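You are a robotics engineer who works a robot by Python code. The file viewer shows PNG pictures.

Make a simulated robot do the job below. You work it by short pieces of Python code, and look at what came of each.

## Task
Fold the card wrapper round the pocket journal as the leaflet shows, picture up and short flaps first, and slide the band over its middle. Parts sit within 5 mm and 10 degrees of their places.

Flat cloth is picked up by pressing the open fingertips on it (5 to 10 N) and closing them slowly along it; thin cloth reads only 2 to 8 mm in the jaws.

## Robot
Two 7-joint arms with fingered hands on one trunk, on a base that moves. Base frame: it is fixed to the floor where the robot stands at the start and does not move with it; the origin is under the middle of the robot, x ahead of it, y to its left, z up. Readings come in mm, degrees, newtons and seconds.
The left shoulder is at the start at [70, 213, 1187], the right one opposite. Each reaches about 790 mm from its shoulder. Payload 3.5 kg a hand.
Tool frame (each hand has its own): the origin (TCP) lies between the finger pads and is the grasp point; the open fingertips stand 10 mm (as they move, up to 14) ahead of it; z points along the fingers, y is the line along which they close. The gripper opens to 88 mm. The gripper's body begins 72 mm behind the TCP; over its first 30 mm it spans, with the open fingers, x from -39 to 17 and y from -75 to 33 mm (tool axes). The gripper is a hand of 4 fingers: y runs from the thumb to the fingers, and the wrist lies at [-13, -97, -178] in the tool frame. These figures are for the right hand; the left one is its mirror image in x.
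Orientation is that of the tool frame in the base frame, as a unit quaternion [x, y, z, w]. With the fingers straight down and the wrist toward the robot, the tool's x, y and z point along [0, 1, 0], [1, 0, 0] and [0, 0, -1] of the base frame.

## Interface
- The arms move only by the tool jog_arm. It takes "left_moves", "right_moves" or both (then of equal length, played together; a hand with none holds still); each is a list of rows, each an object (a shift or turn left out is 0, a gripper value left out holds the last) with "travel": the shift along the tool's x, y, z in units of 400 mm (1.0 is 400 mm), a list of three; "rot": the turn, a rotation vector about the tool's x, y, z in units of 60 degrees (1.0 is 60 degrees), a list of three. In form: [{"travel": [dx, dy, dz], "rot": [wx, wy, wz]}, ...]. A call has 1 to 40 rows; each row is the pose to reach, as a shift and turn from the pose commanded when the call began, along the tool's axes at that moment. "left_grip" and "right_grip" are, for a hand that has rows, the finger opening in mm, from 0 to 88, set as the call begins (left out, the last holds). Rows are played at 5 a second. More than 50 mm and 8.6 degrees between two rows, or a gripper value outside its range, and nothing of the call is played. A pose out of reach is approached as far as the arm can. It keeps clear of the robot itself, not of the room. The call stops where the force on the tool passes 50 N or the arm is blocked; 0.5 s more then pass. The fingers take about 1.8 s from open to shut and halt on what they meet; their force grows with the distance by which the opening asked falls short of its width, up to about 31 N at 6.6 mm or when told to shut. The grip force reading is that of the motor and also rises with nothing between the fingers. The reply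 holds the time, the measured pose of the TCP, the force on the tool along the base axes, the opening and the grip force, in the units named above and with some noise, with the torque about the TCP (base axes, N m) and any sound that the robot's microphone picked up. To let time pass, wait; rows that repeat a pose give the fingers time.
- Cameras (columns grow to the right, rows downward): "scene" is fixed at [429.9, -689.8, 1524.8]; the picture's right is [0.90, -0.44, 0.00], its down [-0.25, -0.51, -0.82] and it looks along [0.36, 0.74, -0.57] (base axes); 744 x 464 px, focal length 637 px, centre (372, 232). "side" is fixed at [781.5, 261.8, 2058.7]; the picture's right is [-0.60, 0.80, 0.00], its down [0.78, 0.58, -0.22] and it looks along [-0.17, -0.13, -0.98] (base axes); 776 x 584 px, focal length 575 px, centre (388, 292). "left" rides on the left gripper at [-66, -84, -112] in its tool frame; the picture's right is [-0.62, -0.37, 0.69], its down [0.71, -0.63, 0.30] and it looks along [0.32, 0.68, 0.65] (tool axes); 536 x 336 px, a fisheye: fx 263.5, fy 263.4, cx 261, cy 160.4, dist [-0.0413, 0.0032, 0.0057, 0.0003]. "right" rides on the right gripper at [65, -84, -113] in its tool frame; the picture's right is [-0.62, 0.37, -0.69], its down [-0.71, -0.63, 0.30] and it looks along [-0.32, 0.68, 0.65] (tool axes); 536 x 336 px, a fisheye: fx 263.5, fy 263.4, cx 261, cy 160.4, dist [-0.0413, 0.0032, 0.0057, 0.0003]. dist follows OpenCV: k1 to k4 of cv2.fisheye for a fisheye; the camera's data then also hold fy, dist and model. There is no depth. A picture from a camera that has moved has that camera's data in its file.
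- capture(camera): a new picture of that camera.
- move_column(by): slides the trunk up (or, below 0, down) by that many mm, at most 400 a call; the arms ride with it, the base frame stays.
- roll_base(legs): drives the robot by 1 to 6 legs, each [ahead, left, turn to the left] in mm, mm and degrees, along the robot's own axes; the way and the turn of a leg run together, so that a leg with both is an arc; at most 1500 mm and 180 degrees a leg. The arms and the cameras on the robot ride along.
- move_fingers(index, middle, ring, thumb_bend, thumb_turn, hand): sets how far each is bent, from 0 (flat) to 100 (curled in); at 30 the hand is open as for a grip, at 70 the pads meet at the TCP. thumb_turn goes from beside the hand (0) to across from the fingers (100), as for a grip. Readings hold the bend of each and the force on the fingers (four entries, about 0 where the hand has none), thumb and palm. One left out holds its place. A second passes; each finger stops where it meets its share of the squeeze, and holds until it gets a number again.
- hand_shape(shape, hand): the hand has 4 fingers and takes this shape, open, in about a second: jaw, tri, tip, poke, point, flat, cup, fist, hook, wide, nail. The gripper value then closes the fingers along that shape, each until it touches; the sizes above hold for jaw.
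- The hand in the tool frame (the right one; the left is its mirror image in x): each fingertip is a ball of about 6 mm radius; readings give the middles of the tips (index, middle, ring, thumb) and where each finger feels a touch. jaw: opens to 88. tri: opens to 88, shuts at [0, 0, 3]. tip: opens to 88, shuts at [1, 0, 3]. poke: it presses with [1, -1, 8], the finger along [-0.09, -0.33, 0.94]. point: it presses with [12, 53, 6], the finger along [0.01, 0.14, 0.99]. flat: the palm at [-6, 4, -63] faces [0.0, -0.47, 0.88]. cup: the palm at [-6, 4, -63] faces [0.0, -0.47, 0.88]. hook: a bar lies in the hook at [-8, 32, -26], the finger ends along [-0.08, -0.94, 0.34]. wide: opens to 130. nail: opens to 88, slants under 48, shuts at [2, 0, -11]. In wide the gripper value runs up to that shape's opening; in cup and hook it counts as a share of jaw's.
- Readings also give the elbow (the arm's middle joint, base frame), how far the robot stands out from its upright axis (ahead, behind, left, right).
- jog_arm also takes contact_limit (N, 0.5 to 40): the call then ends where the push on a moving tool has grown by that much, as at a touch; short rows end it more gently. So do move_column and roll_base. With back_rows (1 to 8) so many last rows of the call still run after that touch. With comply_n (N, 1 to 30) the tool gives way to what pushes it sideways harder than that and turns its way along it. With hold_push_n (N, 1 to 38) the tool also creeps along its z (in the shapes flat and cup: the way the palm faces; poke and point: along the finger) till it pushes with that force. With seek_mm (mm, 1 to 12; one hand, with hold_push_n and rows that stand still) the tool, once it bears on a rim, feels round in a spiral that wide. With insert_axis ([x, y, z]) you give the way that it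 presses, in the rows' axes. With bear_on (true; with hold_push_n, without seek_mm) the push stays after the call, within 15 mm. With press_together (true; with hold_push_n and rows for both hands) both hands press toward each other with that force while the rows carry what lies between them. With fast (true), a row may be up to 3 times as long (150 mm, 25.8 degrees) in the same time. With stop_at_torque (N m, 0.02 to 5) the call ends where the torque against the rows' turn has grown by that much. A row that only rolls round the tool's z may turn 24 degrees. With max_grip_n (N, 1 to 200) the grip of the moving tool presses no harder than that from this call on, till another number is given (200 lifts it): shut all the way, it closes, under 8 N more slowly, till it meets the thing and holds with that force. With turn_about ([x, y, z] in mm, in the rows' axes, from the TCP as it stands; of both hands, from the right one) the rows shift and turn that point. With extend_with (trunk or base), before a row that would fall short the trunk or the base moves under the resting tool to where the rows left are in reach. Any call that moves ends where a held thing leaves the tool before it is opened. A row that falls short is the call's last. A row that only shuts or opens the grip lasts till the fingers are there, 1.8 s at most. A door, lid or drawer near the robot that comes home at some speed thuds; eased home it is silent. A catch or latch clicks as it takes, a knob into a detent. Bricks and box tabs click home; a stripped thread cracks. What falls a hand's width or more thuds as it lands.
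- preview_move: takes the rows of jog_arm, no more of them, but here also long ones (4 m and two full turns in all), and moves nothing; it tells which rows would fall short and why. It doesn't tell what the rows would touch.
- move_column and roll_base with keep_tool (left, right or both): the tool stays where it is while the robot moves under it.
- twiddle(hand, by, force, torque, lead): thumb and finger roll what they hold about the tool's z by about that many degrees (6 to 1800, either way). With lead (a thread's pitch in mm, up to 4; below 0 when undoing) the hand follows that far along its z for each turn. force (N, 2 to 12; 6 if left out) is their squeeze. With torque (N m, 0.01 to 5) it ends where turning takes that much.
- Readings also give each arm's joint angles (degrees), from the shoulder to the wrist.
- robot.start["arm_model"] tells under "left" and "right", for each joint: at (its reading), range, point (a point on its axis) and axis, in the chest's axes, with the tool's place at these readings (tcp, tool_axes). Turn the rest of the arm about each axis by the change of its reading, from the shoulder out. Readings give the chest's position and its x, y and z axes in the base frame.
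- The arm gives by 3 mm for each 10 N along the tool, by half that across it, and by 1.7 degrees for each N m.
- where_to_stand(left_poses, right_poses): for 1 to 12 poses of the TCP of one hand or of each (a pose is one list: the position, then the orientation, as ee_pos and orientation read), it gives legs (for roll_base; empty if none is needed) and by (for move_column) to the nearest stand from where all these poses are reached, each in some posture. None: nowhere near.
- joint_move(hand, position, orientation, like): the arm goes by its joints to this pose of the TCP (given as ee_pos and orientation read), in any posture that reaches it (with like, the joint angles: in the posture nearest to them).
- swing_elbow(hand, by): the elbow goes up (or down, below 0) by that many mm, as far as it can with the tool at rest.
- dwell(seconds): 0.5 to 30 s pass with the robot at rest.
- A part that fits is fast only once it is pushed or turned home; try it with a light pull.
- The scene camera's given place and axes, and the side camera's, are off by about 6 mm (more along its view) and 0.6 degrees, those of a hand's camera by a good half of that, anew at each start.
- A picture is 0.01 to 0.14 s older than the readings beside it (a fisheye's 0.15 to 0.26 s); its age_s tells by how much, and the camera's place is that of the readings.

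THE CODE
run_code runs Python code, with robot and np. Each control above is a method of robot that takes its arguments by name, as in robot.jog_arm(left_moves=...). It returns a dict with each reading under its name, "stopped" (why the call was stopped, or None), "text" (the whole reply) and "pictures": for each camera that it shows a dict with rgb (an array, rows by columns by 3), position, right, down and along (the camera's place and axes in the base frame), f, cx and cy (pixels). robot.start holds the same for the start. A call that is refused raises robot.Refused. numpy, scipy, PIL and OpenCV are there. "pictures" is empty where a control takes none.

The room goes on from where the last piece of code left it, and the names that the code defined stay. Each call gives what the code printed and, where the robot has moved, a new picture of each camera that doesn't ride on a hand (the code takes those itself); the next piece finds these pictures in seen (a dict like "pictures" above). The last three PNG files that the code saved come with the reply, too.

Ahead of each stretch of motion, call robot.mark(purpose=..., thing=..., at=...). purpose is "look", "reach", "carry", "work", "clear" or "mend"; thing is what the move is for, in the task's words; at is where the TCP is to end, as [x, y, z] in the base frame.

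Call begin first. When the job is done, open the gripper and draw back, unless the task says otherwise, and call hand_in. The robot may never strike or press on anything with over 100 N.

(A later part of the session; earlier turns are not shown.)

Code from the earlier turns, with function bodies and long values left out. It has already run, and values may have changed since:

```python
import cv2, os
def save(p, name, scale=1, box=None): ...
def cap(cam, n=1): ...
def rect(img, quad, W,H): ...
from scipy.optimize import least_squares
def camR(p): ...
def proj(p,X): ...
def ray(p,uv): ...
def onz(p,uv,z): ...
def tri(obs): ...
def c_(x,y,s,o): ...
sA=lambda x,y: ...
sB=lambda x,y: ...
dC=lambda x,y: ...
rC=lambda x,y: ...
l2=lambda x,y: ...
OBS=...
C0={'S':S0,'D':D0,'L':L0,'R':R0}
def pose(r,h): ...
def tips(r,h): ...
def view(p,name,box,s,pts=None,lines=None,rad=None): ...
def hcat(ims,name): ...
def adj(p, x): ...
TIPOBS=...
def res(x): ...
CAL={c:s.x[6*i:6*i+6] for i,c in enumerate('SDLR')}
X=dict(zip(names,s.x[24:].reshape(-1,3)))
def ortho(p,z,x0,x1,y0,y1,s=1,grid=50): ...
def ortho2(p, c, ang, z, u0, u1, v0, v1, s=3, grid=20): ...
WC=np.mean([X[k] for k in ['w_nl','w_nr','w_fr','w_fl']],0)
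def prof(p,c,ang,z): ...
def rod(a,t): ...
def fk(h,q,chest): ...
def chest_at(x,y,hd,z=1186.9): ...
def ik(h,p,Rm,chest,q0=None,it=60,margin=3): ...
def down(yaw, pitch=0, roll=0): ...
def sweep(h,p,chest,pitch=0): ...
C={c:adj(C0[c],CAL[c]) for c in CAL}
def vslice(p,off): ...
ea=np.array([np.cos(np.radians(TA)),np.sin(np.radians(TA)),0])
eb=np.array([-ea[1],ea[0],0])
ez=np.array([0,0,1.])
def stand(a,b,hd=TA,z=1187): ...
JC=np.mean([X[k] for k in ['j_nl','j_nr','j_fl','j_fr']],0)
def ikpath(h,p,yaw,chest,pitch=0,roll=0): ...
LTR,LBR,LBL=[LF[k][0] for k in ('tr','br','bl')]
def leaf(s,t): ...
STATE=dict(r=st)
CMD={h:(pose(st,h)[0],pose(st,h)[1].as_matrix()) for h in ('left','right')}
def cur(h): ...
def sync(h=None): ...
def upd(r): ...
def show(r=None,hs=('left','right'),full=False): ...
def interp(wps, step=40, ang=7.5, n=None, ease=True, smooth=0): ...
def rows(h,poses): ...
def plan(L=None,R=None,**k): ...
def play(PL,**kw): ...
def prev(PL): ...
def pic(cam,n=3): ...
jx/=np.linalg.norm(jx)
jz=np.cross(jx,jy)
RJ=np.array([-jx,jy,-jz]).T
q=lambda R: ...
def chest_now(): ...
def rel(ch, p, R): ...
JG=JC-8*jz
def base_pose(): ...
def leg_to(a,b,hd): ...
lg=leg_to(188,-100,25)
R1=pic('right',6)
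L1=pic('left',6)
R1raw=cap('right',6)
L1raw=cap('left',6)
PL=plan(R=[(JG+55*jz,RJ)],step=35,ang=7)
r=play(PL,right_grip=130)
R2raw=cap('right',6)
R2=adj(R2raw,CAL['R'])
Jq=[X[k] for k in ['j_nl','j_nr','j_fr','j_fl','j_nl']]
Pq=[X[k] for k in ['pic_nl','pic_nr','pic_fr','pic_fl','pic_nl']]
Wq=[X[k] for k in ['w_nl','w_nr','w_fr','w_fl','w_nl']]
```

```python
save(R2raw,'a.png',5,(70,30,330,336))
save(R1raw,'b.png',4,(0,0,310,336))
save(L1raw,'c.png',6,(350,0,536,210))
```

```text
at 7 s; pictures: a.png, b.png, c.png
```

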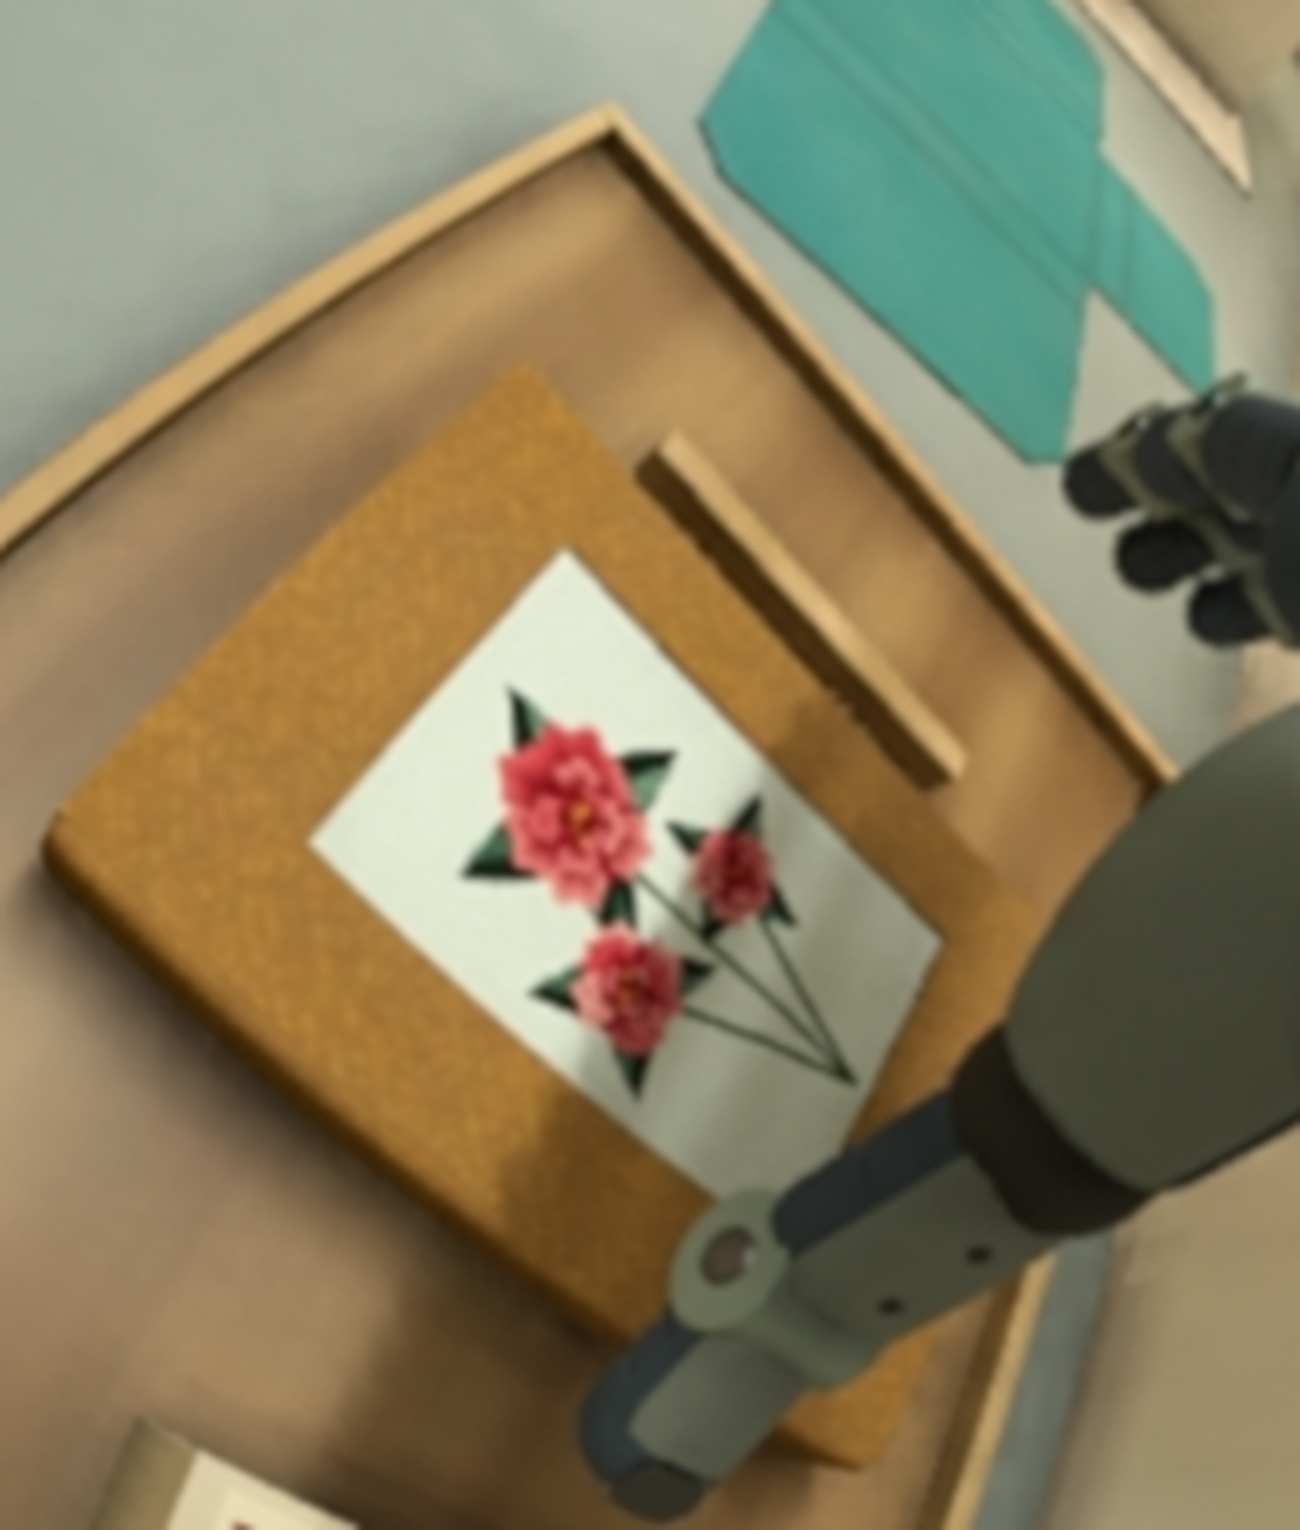

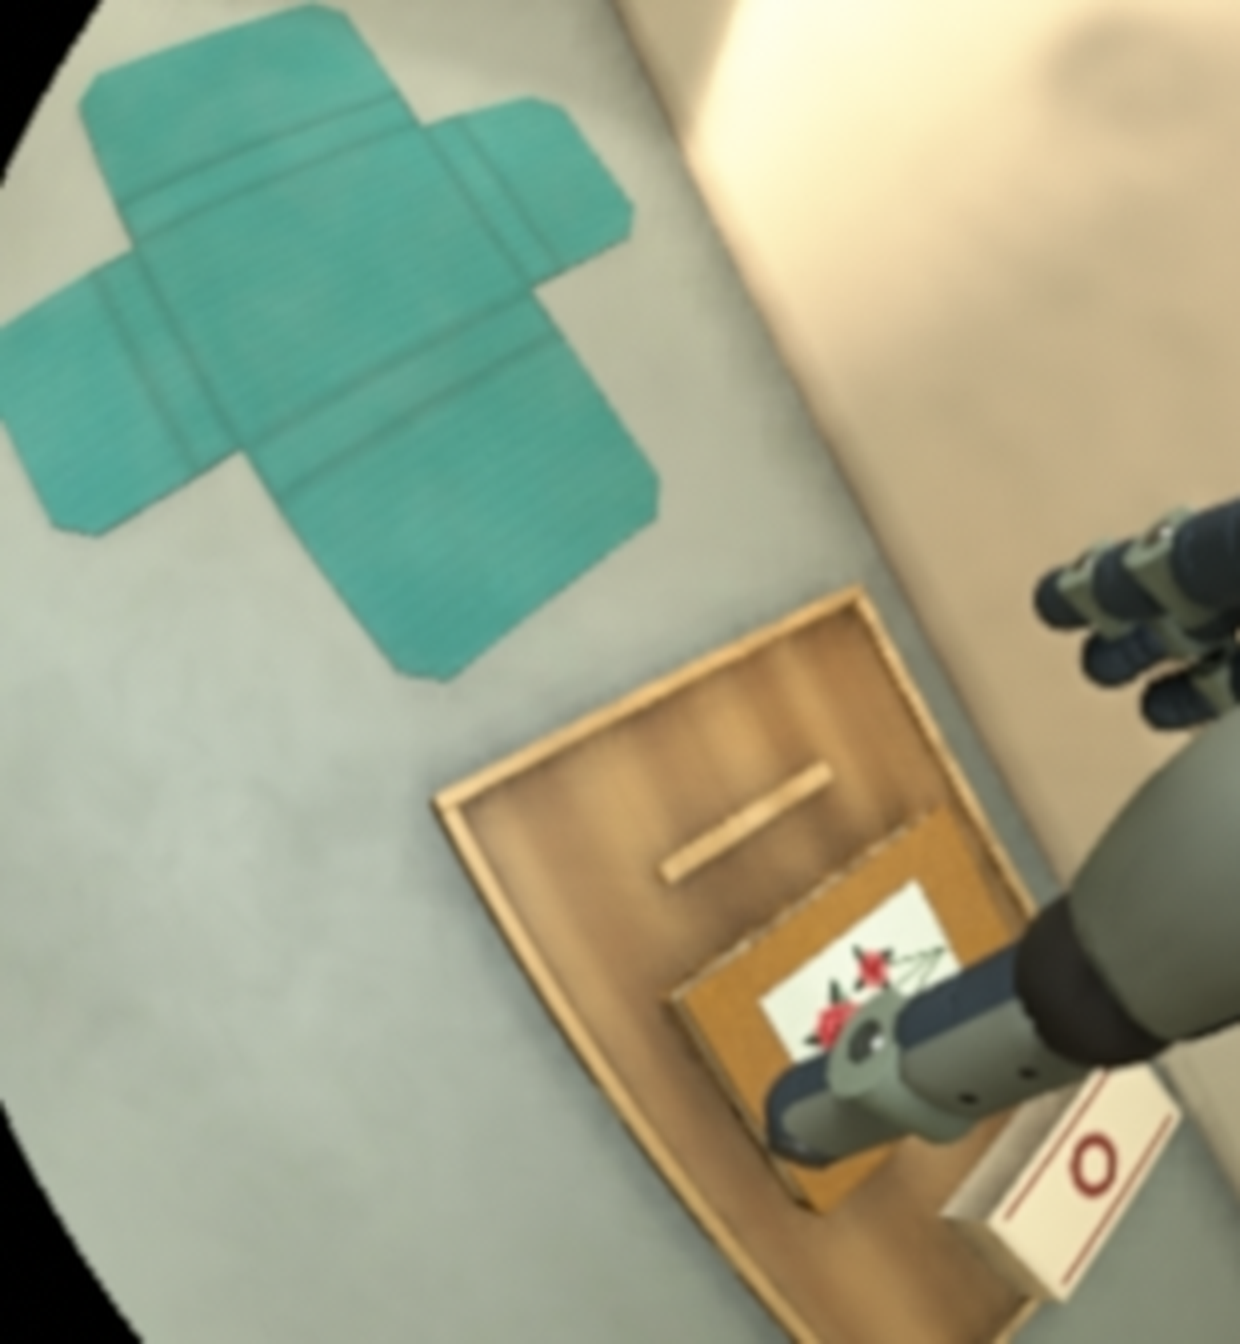

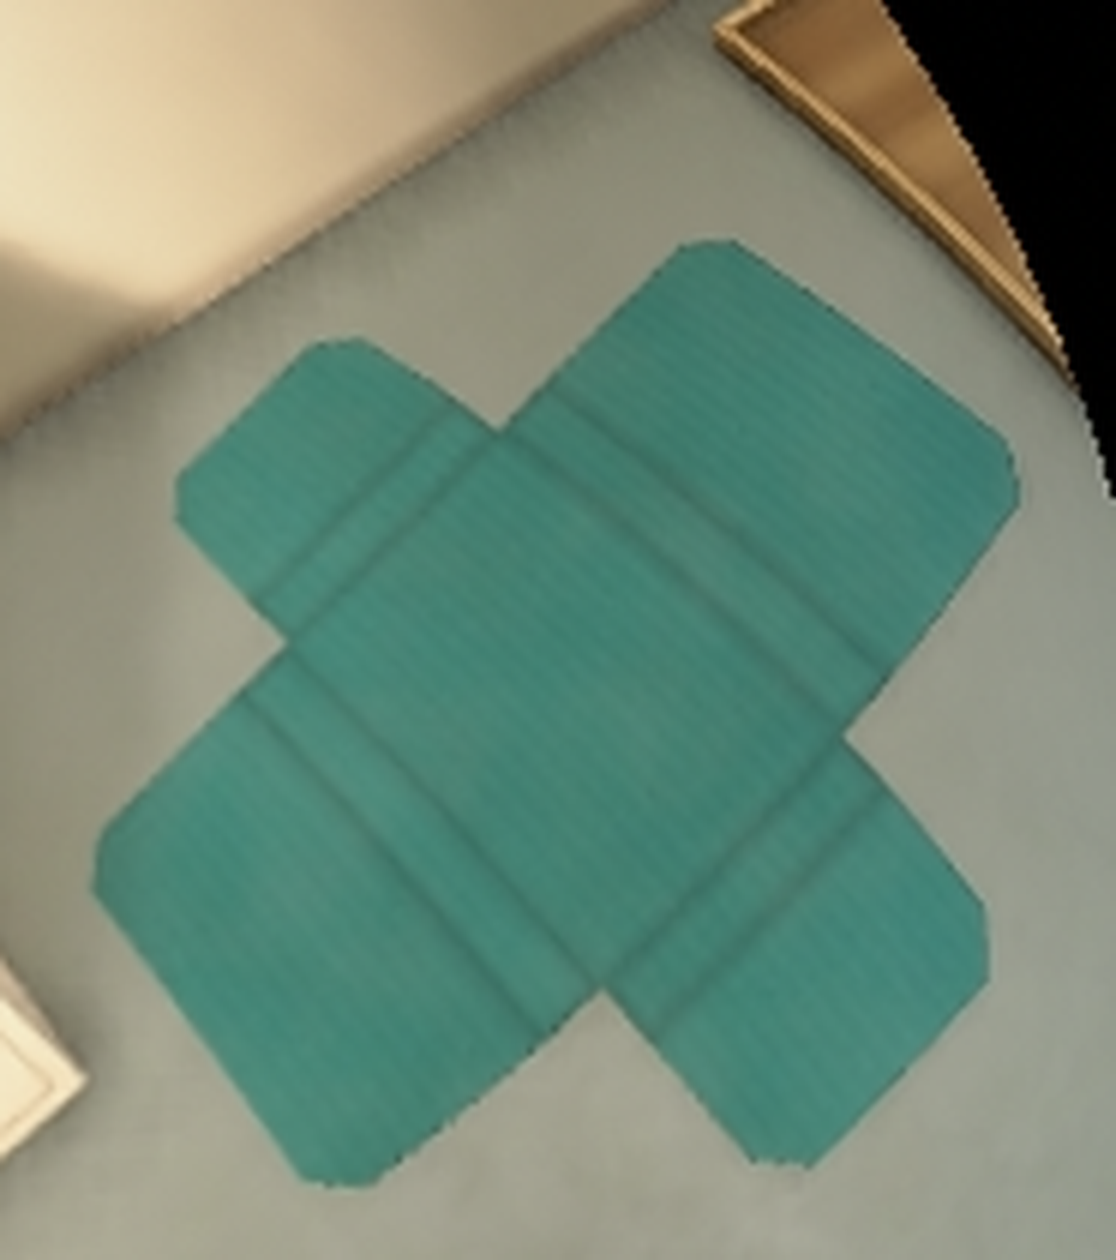

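```python
C0['R1']=R1raw; C0['R2']=R2raw; C0['L1']=L1raw
a2=lambda x,y:c_(x,y,5,(70,30)); b1=lambda x,y:c_(x,y,4,(0,0)); c1=lambda x,y:c_(x,y,6,(350,0))
for k,uv in dict(pic_nl=a2(567,547),pic_nr=a2(308,843),pic_fl=a2(944,941),j_nl=a2(530,357),j_nr=a2(52,815),j_fr=a2(888,1460),t_nl=a2(612,101),w_fr=a2(1089,289),w_fl=a2(1101,148),st_n=a2(668,440),st_f=a2(958,764)).items(): OBS[k]['R2']=uv
for k,uv in dict(w_nl=b1(134,247),w_nr=b1(242,450),w_fr=b1(531,290),w_fl=b1(421,126),pic_nl=b1(758,1000),pic_fl=b1(917,878),j_nl=b1(678,993),j_nr=b1(823,1213),t_nl=b1(434,797),t_fl=b1(862,585),b_nl=b1(988,1222),b_nr=b1(1060,1302),b_fr=b1(1183,1112),b_o=b1(1093,1165),b_nl0=b1(939,1214),st_n=b1(666,874),st_f=b1(829,769)).items(): OBS[k]['R1']=uv
for k,uv in dict(w_nl=c1(602,990),w_nr=c1(843,736),w_fr=c1(499,433),w_fl=c1(288,641),t_fl=c1(713,29)).items(): OBS[k]['L1']=uv
def BA():
    global CAL,X,C
    names=list(OBS); X0=np.array([X[k] if k in X else tri([(adj(C0[c],CAL[c[0]]),uv) for c,uv in OBS[k].items()])[0] for k in names])
    def res(x):
        cal={c:x[6*i:6*i+6] for i,c in enumerate('SDLR')}; cs={c:adj(C0[c],cal[c[0]]) for c in C0}; Xx=x[24:].reshape(-1,3); r=[]
        for k,P in zip(names,Xx):
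            for c,uv in OBS[k].items(): r+=list((proj(cs[c],P)[0]-uv)/(0.4 if c in 'SD' else .6))
        for c,P,uv in TIPOBS: r+=list((proj(cs[c],P)[0]-uv)/(1.5 if c in 'SD' else 3))
        for i,c in enumerate('SDLR'):
            s=1 if c in 'SD' else .55
            r+=list(x[6*i:6*i+6]/(s*np.array([4,4,7,.4,.4,.4])))
        r+=list((Xx[:4,2]-Xx[:4,2].mean())/.2); r+=list((Xx[12:16,2]-Xx[12:16,2].mean())/.2); r+=[(Xx[18,2]-Xx[19,2])/.3]
        return np.array(r)
    s=least_squares(res,np.r_[np.concatenate([CAL[c] for c in 'SDLR']),X0.ravel()],loss='soft_l1')
    CAL={c:s.x[6*i:6*i+6] for i,c in enumerate('SDLR')}; X=dict(zip(names,s.x[24:].reshape(-1,3)))
    for c in CAL: print(c,CAL[c].round(2).tolist())
    C={c:adj(C0[c],CAL[c[0]]) for c in C0}
    for k in names: print(k,X[k],{c:(proj(C[c],X[k])[0]-uv).round(1).tolist() for c,uv in OBS[k].items()})
BA()
```

```text
S [-3.56, 1.89, 11.85, -0.09, -0.1, 0.05]
D [-1.28, -0.97, 1.65, 0.09, 0.27, -0.12]
L [-0.53, 1.03, -1.7, 0.0, -0.26, -0.02]
R [1.8, 1.78, -1.36, -0.3, -0.19, -0.26]
w_nl [651.5 231.1 861.2] {'S': [0.4, -0.2], 'D': [-0.1, -0.1], 'L': [0.2, 0.2], 'R1': [-0.3, -0.1], 'L1': [-0.1, 0.3]}
w_nr [688.6 130.  861.2] {'S': [0.4, -0.0], 'D': [-0.7, -0.3], 'L': [0.3, 0.8], 'R': [-0.5, -0.4], 'R1': [0.0, -0.3], 'L1': [-0.3, 0.3]}
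w_fr [834.  181.9 861.2] {'S': [-0.2, 0.3], 'D': [0.2, 0.5], 'L': [0.1, -0.2], 'R2': [-0.0, -0.8], 'R1': [0.4, 0.1], 'L1': [0.2, -0.7]}
w_fl [796.8 284.  861.2] {'S': [-0.3, -0.2], 'D': [-0.1, 0.0], 'L': [0.6, -0.9], 'R2': [-0.1, 1.2], 'R1': [0.1, -0.1], 'L1': [-0.2, 0.6]}
pic_nl [ 797.  -126.6  893. ] {'S': [-0.3, 0.1], 'D': [-0.0, 0.4], 'R': [0.2, 0.2], 'R2': [0.0, -0.1], 'R1': [0.4, 0.2]}
pic_nr [ 804.  -188.3  886.5] {'S': [-0.3, 0.2], 'D': [-0.5, 0.3], 'R': [0.3, -0.5], 'R2': [-0.0, -0.1]}
pic_fr [ 893.7 -177.2  886.4] {'S': [0.1, -0.1], 'D': [0.0, -0.1], 'R': [-0.4, 0.0]}
pic_fl [ 886.7 -116.8  893.1] {'S': [0.1, -0.1], 'D': [0.1, 0.3], 'R': [0.4, 0.4], 'R2': [-0.2, -0.3], 'R1': [-0.0, 0.3]}
j_nl [ 769.3 -110.2  894.7] {'S': [-0.2, -0.1], 'D': [0.3, -0.1], 'R': [0.1, -0.7], 'R2': [-0.4, 0.3], 'R1': [0.7, -0.0]}
j_nr [ 780.8 -212.7  884.5] {'S': [0.0, -0.0], 'D': [0.3, -0.2], 'R': [0.4, 0.4], 'R2': [0.4, 0.1], 'R1': [-0.2, 0.5]}
j_fr [ 927.5 -195.5  884.4] {'S': [0.0, -1.5], 'D': [-0.4, 0.1], 'R': [-0.1, 0.1], 'R2': [-2.3, -0.1]}
j_fl [915.3 -94.4 895.2] {'S': [-0.3, 0.2], 'D': [-0.2, 0.1], 'R': [0.3, -0.6]}
b_nl [ 837.7 -254.8  897.1] {'S': [0.0, 0.4], 'D': [0.2, 0.2], 'R': [0.3, -0.2], 'R1': [-0.2, -0.2]}
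b_nr [ 850.5 -313.2  897. ] {'S': [-0.3, -0.1], 'D': [-0.2, -0.1], 'R': [0.4, 0.2], 'R1': [0.6, -0.1]}
b_fr [ 967.4 -287.4  897. ] {'S': [0.1, -0.3], 'D': [-0.0, -0.1], 'R': [-0.4, 0.2], 'R1': [-0.2, 0.3]}
b_fl [ 954.  -228.8  897.1] {'S': [0.2, -0.0], 'D': [0.3, -0.0], 'R': [-0.3, 0.1]}
b_nl0 [ 838.  -254.8  866.2] {'S': [0.0, 0.0], 'D': [0.4, 0.0], 'R': [0.4, 0.1], 'R1': [0.3, -0.1]}
b_o [ 902.  -271.2  897.3] {'S': [0.0, 0.0], 'D': [0.2, 0.0], 'R': [0.1, 0.1], 'R1': [0.3, -0.0]}
t_nl [720.7 -16.2 873.9] {'S': [-0.2, -0.3], 'D': [-0.2, -0.2], 'R': [-0.3, -0.3], 'L': [-0.9, -1.5], 'R2': [-0.6, 0.2], 'R1': [-0.1, -0.0]}
t_fl [938.4   9.2 874. ] {'S': [0.1, 0.3], 'D': [-0.5, 0.1], 'R': [-0.4, -0.3], 'L': [-0.2, 0.6], 'R1': [-1.0, -0.4], 'L1': [0.3, -0.3]}
st_n [793.1 -72.1 875.5] {'S': [0.4, 0.1], 'D': [0.3, -0.4], 'R': [-0.3, -0.1], 'R2': [0.2, -0.0], 'R1': [-0.1, -0.1]}
st_f [881.8 -61.1 874.9] {'S': [-0.1, 0.2], 'D': [-0.0, -0.1], 'R': [0.1, 0.0], 'R2': [0.7, 0.2], 'R1': [-0.4, -0.2]}
at 7 s; pictures: none, as the robot has not moved
```

```python
JC=np.mean([X[k] for k in ['j_nl','j_nr','j_fl','j_fr']],0); PC=np.mean([X[k] for k in ['pic_nl','pic_nr','pic_fl','pic_fr']],0); print(JC,PC)
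WC=np.mean([X[k] for k in ['w_nl','w_nr','w_fr','w_fl']],0); d=X['w_fl']+X['w_fr']-X['w_nl']-X['w_nr']; WA=np.degrees(np.arctan2(d[1],d[0])); print(WC,WA)
JG=JC-9.5*jz-2*jx*0
PL=plan(R=[(JG,RJ)],step=14); r=play(PL,right_grip=124); show(hs=['right'])
r=play({'right':[CMD['right']]*2},right_grip=90,max_grip_n=18); show(hs=['right'])
R3=pic('right'); view(R3,'a.png',(0,0,536,336),2.5,tips(r,'right'),[[X[k] for k in ['j_nl','j_nr','j_fr','j_fl','j_nl']]],rad=6)
```

```text
[ 848.2 -153.2  889.7] [ 845.3 -152.2  889.8]
[742.7 206.7 861.2] 19.82120769889592
t 8.2 stopped None base [199.3, -70.9, 25.8] chest [205.4, -75.1, 1186.7]
  right [ 845.9 -153.8  879.8] y [-0.108, 0.988, 0.112] z [-0.008, 0.112, -0.994] F [-0.3, 0.4, -0.4] M [-0.01, -0.05, 0.0] w 124.6 g 0.0 wide
     q [105.5, 47.3, 21.4, 63.7, -14.5, -52.5, -97.3] ff [0.1, 0.0, 0.0, 0.1, 0.0, 0.1] tips [[5.0, 67.0, -10.4], [-9.8, 67.3, -8.0], [-23.5, 67.8, -11.6], [-0.2, -67.6, -10.3]]
   right joints allow a turn about the tool's z of [190.0, -40.0]
t 9.5 stopped None base [199.3, -70.9, 25.8] chest [205.1, -75.2, 1186.7]
  right [ 847.  -153.5  882.1] y [-0.11, 0.988, 0.11] z [-0.006, 0.11, -0.994] F [0.9, 0.0, 1.9] M [-0.07, 0.01, 0.03] w 102.4 g 18.6 wide
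     q [105.7, 47.3, 21.3, 63.6, -14.4, -52.7, -97.3] ff [11.9, 4.5, 3.1, 0.0, 19.0, 0.1] tips [[4.9, 53.6, -1.5], [-8.8, 53.5, 0.5], [-22.7, 54.2, -2.4], [0.6, -59.5, -4.0]]
   left_mean force [0.0, -0.13, -0.11]
   right_mean force [-0.2, 0.14, 0.73]
   right_touch [[6.0, 50.4, -8.4], [-9.7, 50.2, 0.5], [-22.2, 50.2, -3.8], [0.4, -54.4, -8.2]]
   right joints allow a turn about the tool's z of [190.0, -40.0]
at 10 s; pictures: scene, side, a.png
```

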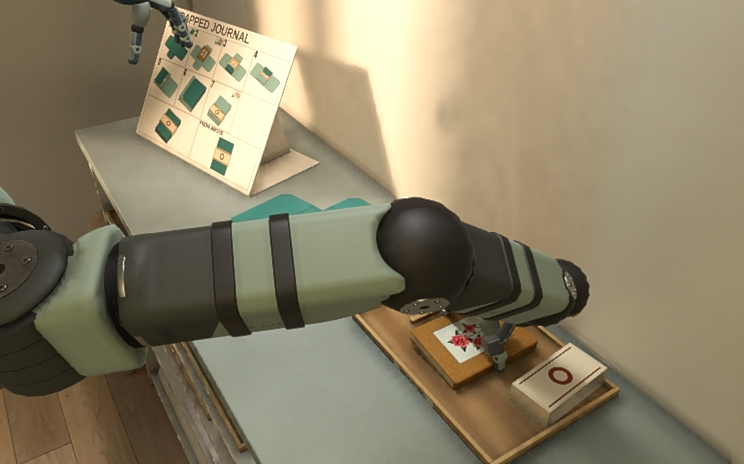

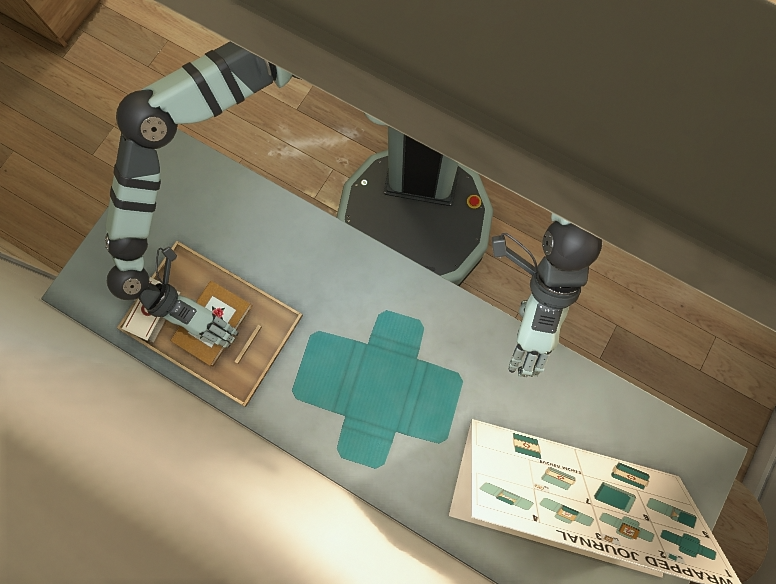

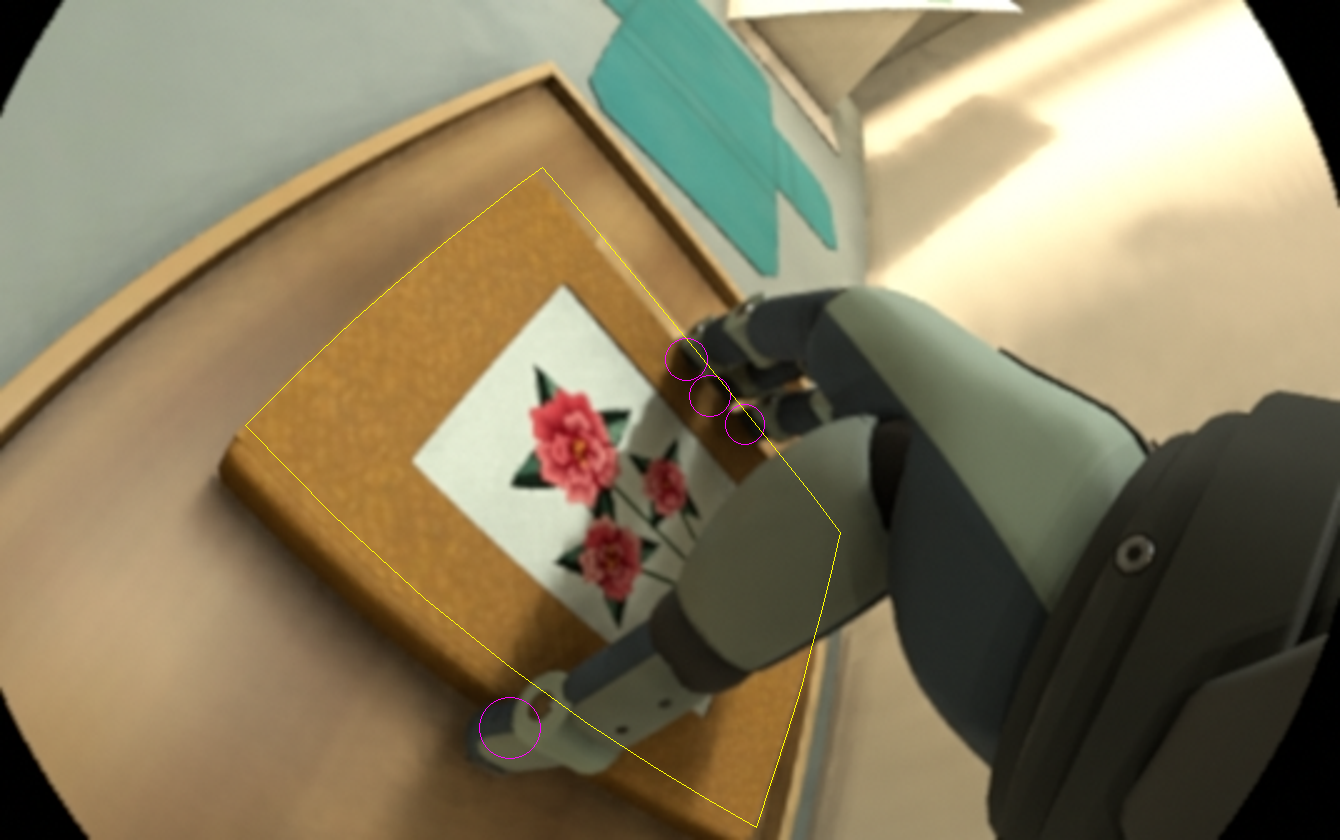

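```python
robot.mark(purpose='carry',thing='pocket journal',at=(WC+10*ez).round().tolist())
p0=CMD['right'][0]
PL=plan(R=[(p0+14*ez,RJ),(p0+np.array([-35,0,70]),down(90))],step=14); r=play(PL); show(hs=['right'])
R4=pic('right'); view(R4,'a.png',(0,0,536,336),2.5,tips(r,'right'),rad=6)
```

```text
t 11.3 stopped None base [199.3, -70.9, 25.8] chest [205.1, -73.4, 1185.6]
  right [ 811.6 -153.2  952.2] y [-0.004, 1.0, 0.004] z [-0.002, 0.004, -1.0] F [0.5, -0.3, -2.5] M [0.02, -0.02, 0.01] w 98.8 g 17.9 wide
     q [132.3, 47.2, 8.7, 86.8, -0.2, -42.4, -95.7] ff [13.8, 5.2, 3.1, 0.1, 21.8, 0.0] tips [[6.1, 52.6, -0.1], [-9.1, 53.0, 0.8], [-22.6, 53.6, -2.2], [0.0, -60.0, -4.3]]
   right_touch [[6.2, 49.3, -6.9], [-9.0, 49.4, 1.2], [-22.9, 48.9, -3.2], [-0.1, -56.4, -6.5]]
   right joints allow a turn about the tool's z of [310.0, -150.0]
at 11 s; pictures: scene, side, a.png
```

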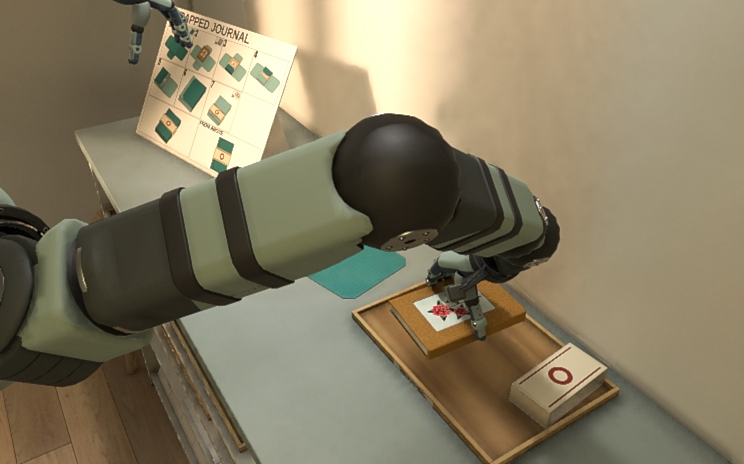

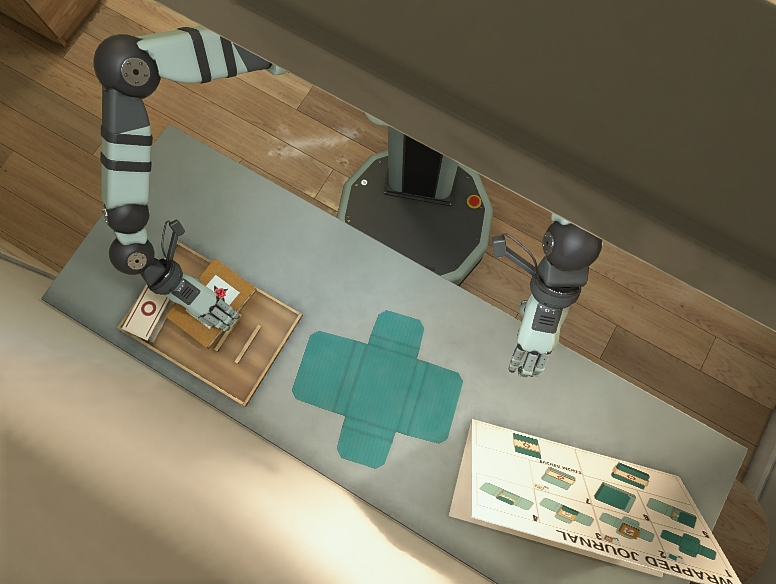

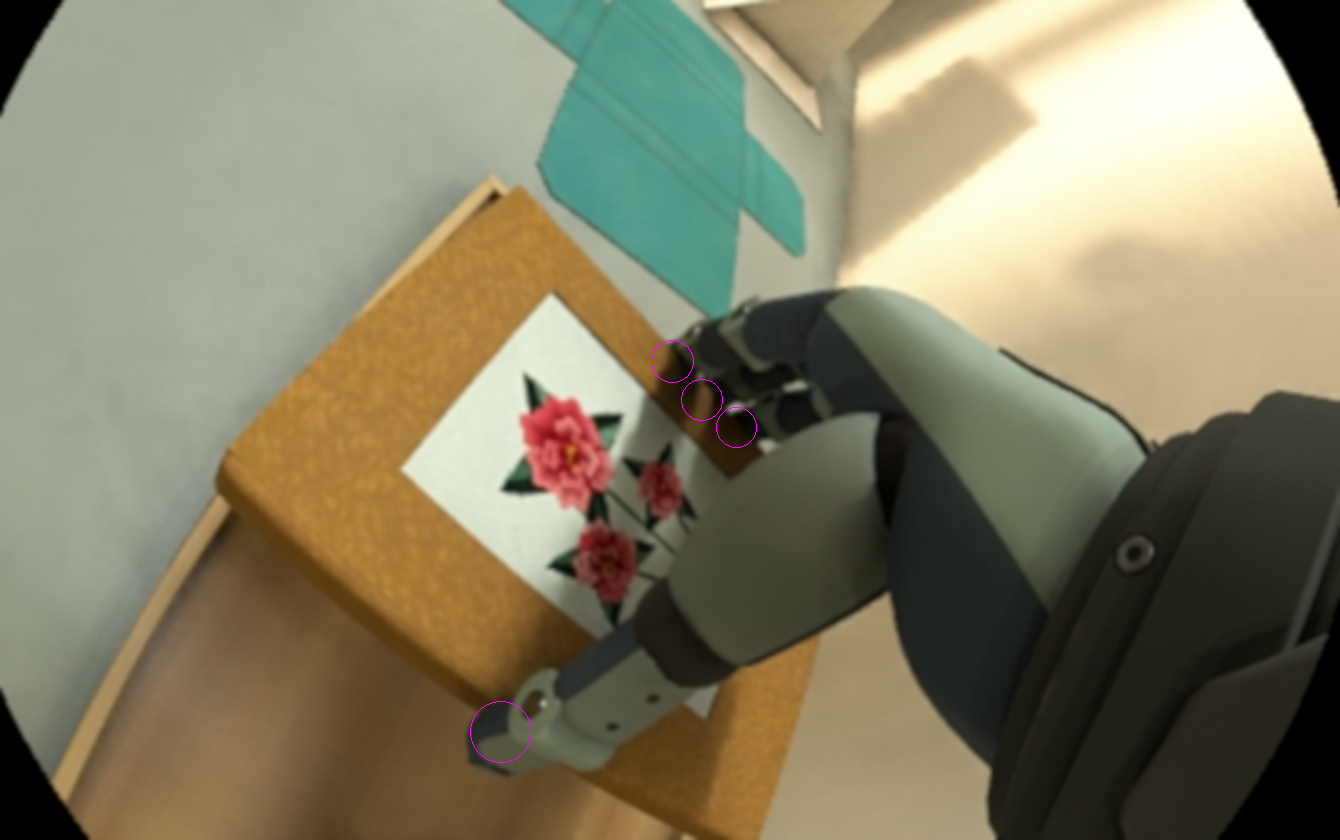

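```python
lg=leg_to(180,170,25); print(lg)
r=upd(robot.roll_base(legs=[lg])); sync(); show()
L2raw=cap('left',12); L2=adj(L2raw,CAL['L']); save(L2,'a.png',2)
def leafview(p,s0,s1,t0,t1,W=1400):
    H=int(W*(t1-t0)*305/((s1-s0)*423)); Tt,Ss=np.meshgrid(np.linspace(t1,t0,H),np.linspace(s0,s1,W),indexing='ij')
    P=LBL+(LBR-LBL)*Ss.ravel()[:,None]+(LTR-LBR)*Tt.ravel()[:,None]; uv=proj(p,P)-.5
    return cv2.remap(p['rgb'],uv[:,0].reshape(H,W).astype('f4'),uv[:,1].reshape(H,W).astype('f4'),cv2.INTER_LANCZOS4)
save(leafview(L2,0,1,.3,1),'b.png')
R5=pic('right'); view(R5,'c.png',(0,0,536,336),2,tips(r,'right'),[[X[k] for k in ['w_nl','w_nr','w_fr','w_fl','w_nl']]],rad=6)
```

```text
[72.16629997136477, 255.95720499733122, -0.9065079995143925]
t 13.8 stopped None base [160.3, 185.4, 24.7] chest [161.5, 187.5, 1184.8]
  left [ 530.4  602.  1184.9] y [0.906, 0.423, -0.003] z [-0.003, -0.001, -1.0] F [-0.8, -0.3, 0.1] M [-0.01, 0.02, -0.01] w 87.7 g 0.1 jaw
     q [168.0, 23.6, 23.1, 108.5, 35.5, -22.4, -16.7] ff [0.1, 0.0, 0.1, 0.1, 0.1, 0.1] tips [[-4.7, 48.9, 2.8], [9.0, 49.8, 3.0], [23.0, 50.0, 0.7], [0.1, -50.1, 1.2]]
  right [766.7  98.8 952. ] y [0.012, 1.0, -0.002] z [-0.0, -0.002, -1.0] F [0.6, 0.1, -1.9] M [0.03, 0.01, -0.01] w 97.7 g 18.1 wide
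     q [132.4, 47.0, 8.6, 86.9, 0.0, -42.3, -95.7] ff [12.3, 4.5, 4.5, 0.0, 20.9, 0.0] tips [[5.4, 53.0, 0.0], [-9.3, 53.3, 2.7], [-23.1, 52.6, -0.8], [1.1, -60.7, -4.1]]
   right_touch [[6.1, 49.2, -5.7], [-8.4, 49.7, 1.9], [-23.2, 49.1, -3.4], [0.9, -55.8, -6.3]]
at 14 s; pictures: scene, side, a.png, b.png, c.png
```

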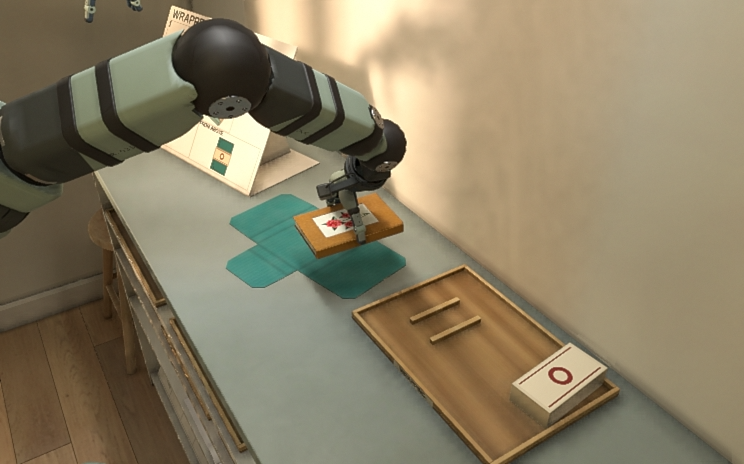

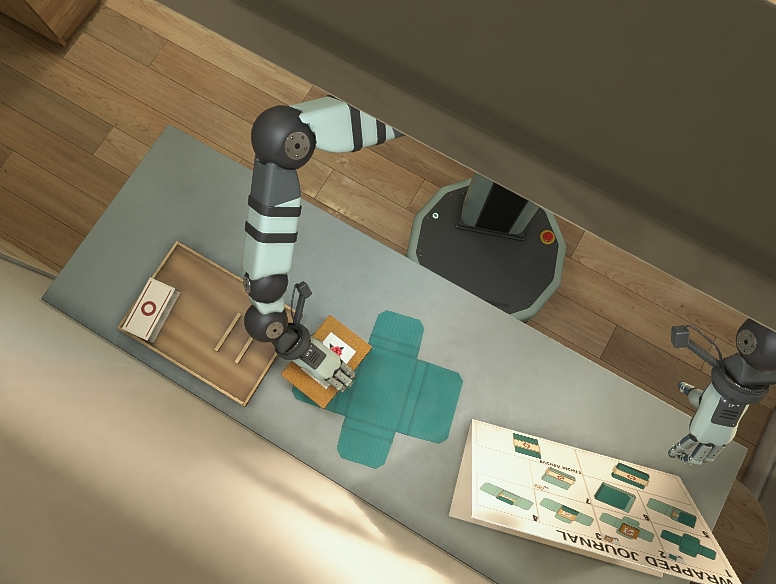

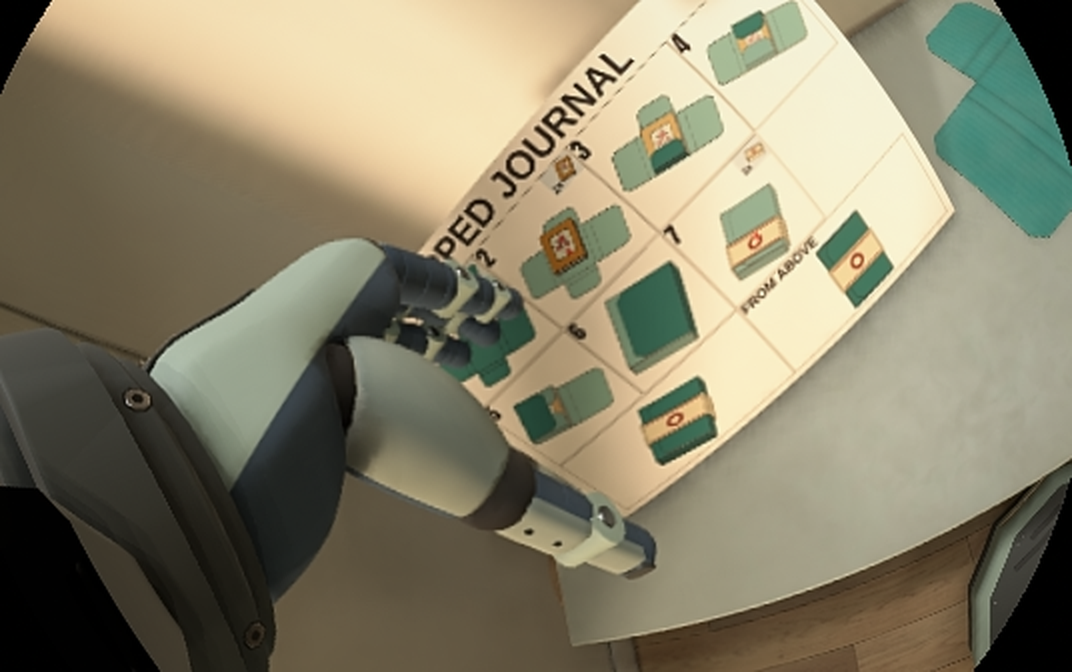

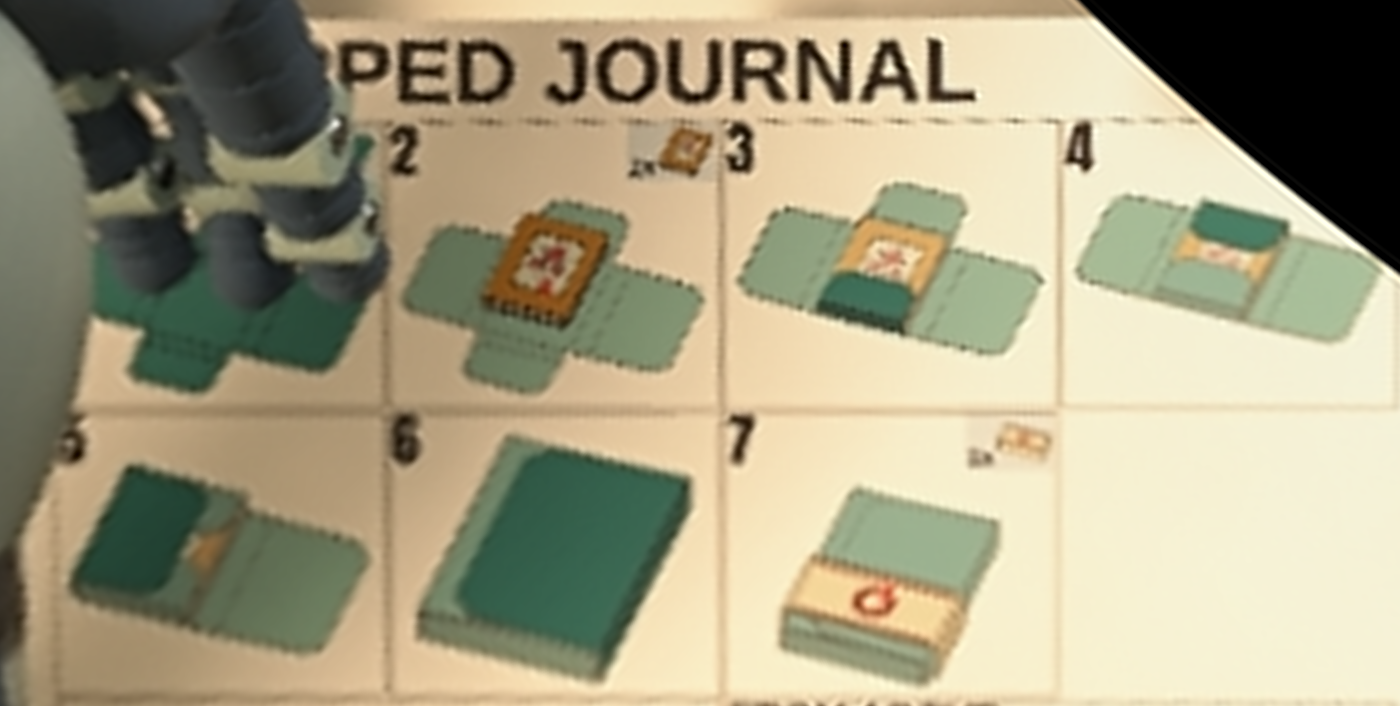

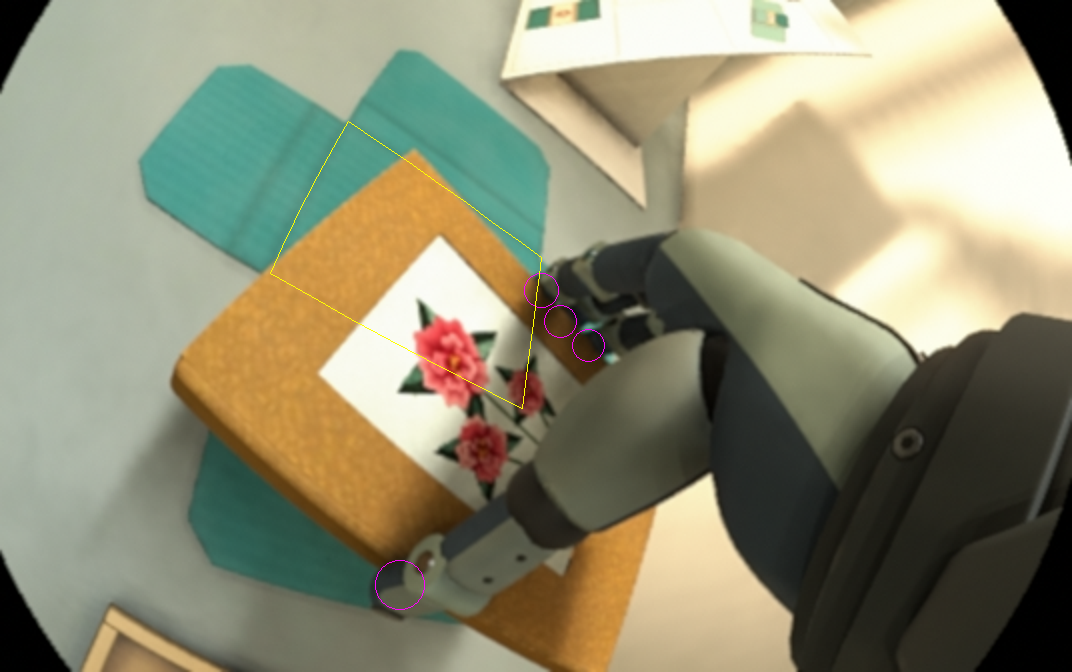

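```python
save(leafview(L2,.3,.7,.6,.85,1500),'a.png')
```

```text
at 14 s; pictures: a.png
```

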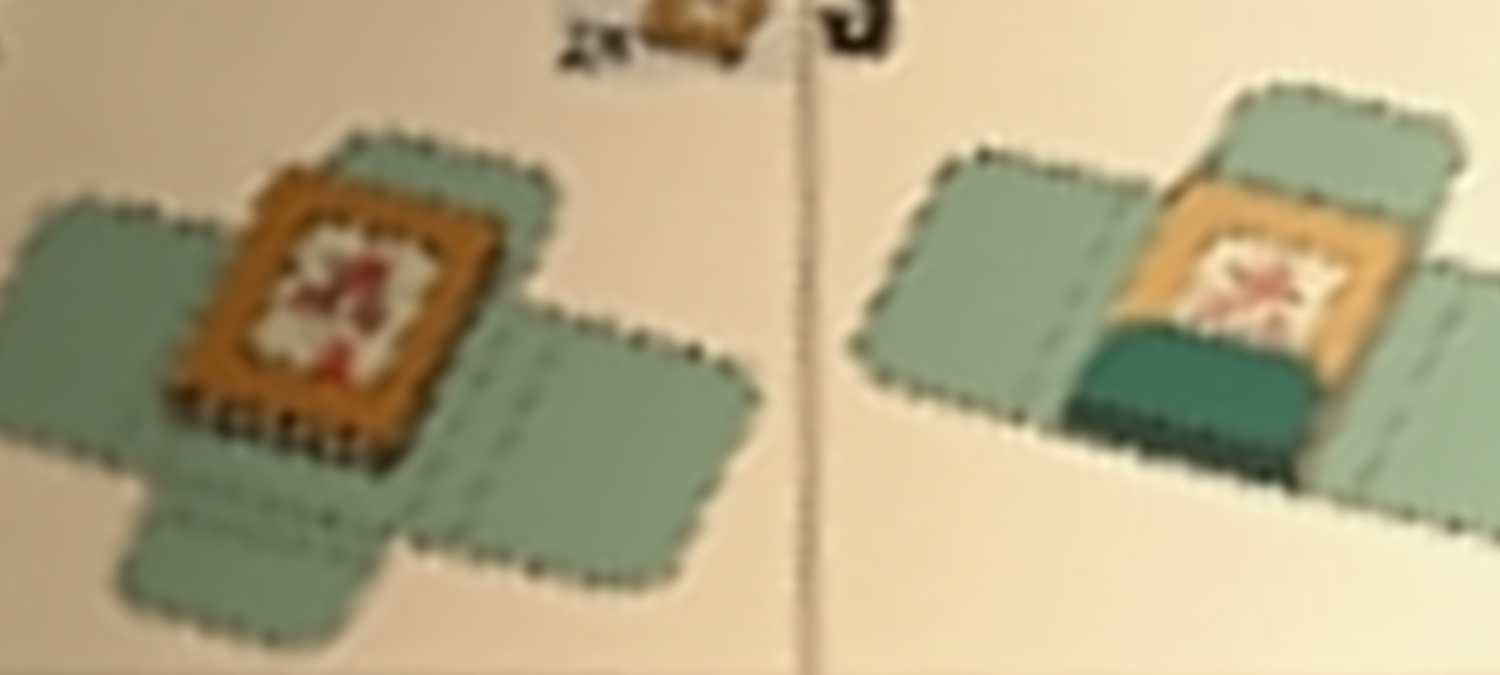

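```python
eu=np.array([np.cos(np.radians(WA)),np.sin(np.radians(WA)),0]); ev=np.array([-eu[1],eu[0],0])
def Wp(u,v,h=0): return WC+u*eu+v*ev+h*ez
p0=CMD['right'][0]; p1=Wp(0,-3.3,36)
w=[(p0+(p1-p0)*t+np.array([-15,0,18])*np.sin(np.pi*t),down(89.3+(WA-90-89.3)*t)) for t in np.linspace(0,1,9)[1:]]
PL=plan(R=w,step=30,ang=7.3); print(len(PL['right'])); rr=prev(PL)
if 'every row is in reach' in rr['text']:
    r=play(PL); show()
    R6raw=cap('right',6); R6=adj(R6raw,CAL['R'])
    view(R6,'a.png',(0,0,400,336),3.5,tips(r,'right'),[[X[k] for k in ['w_nl','w_nr','w_fr','w_fl','w_nl']]],rad=6)
    D6=pic('side',6); view(D6,'b.png',(280,290,480,490),5,tips(r,'right'),rad=6)
```

```text
25
every row is in reach
right fingertips at the last pose, as now bent (base frame): [[767.0, 156.0, 897.0], [754.0, 151.0, 895.0], [740.0, 147.0, 898.0], [724.0, 262.0, 901.0]]
t 19.7 stopped None base [160.3, 185.4, 24.7] chest [161.4, 190.2, 1186.2]
  left [ 528.5  602.3 1185.4] y [0.906, 0.423, -0.003] z [-0.003, -0.001, -1.0] F [-0.2, -0.2, -1.3] M [0.01, 0.03, -0.01] w 87.7 g 0.1 jaw
     q [168.0, 23.6, 23.1, 108.6, 35.5, -22.3, -16.7] ff [0.0, 0.0, 0.0, 0.1, 0.0, 0.0] tips [[-4.7, 48.9, 2.8], [9.0, 49.8, 3.0], [23.0, 50.0, 0.7], [0.1, -50.1, 1.2]]
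  right [745.7 205.8 898.3] y [0.337, -0.941, -0.001] z [-0.004, -0.001, -1.0] F [0.4, -0.2, -2.6] M [-0.02, 0.0, 0.01] w 98.1 g 18.4 wide
     q [109.2, -5.3, 24.8, 69.9, 71.5, -29.6, 66.0] ff [12.5, 4.5, 6.7, 0.1, 23.0, 0.0] tips [[5.4, 53.0, 0.0], [-9.3, 51.7, 1.6], [-22.9, 51.6, 0.3], [1.1, -60.7, -4.1]]
   right_touch [[7.1, 48.5, -4.9], [-9.0, 49.2, 2.1], [-22.9, 48.0, -2.3], [0.3, -56.6, -6.5]]
   right joints allow a turn about the tool's z of [150.0, -320.0]
at 20 s; pictures: scene, side, a.png, b.png
```

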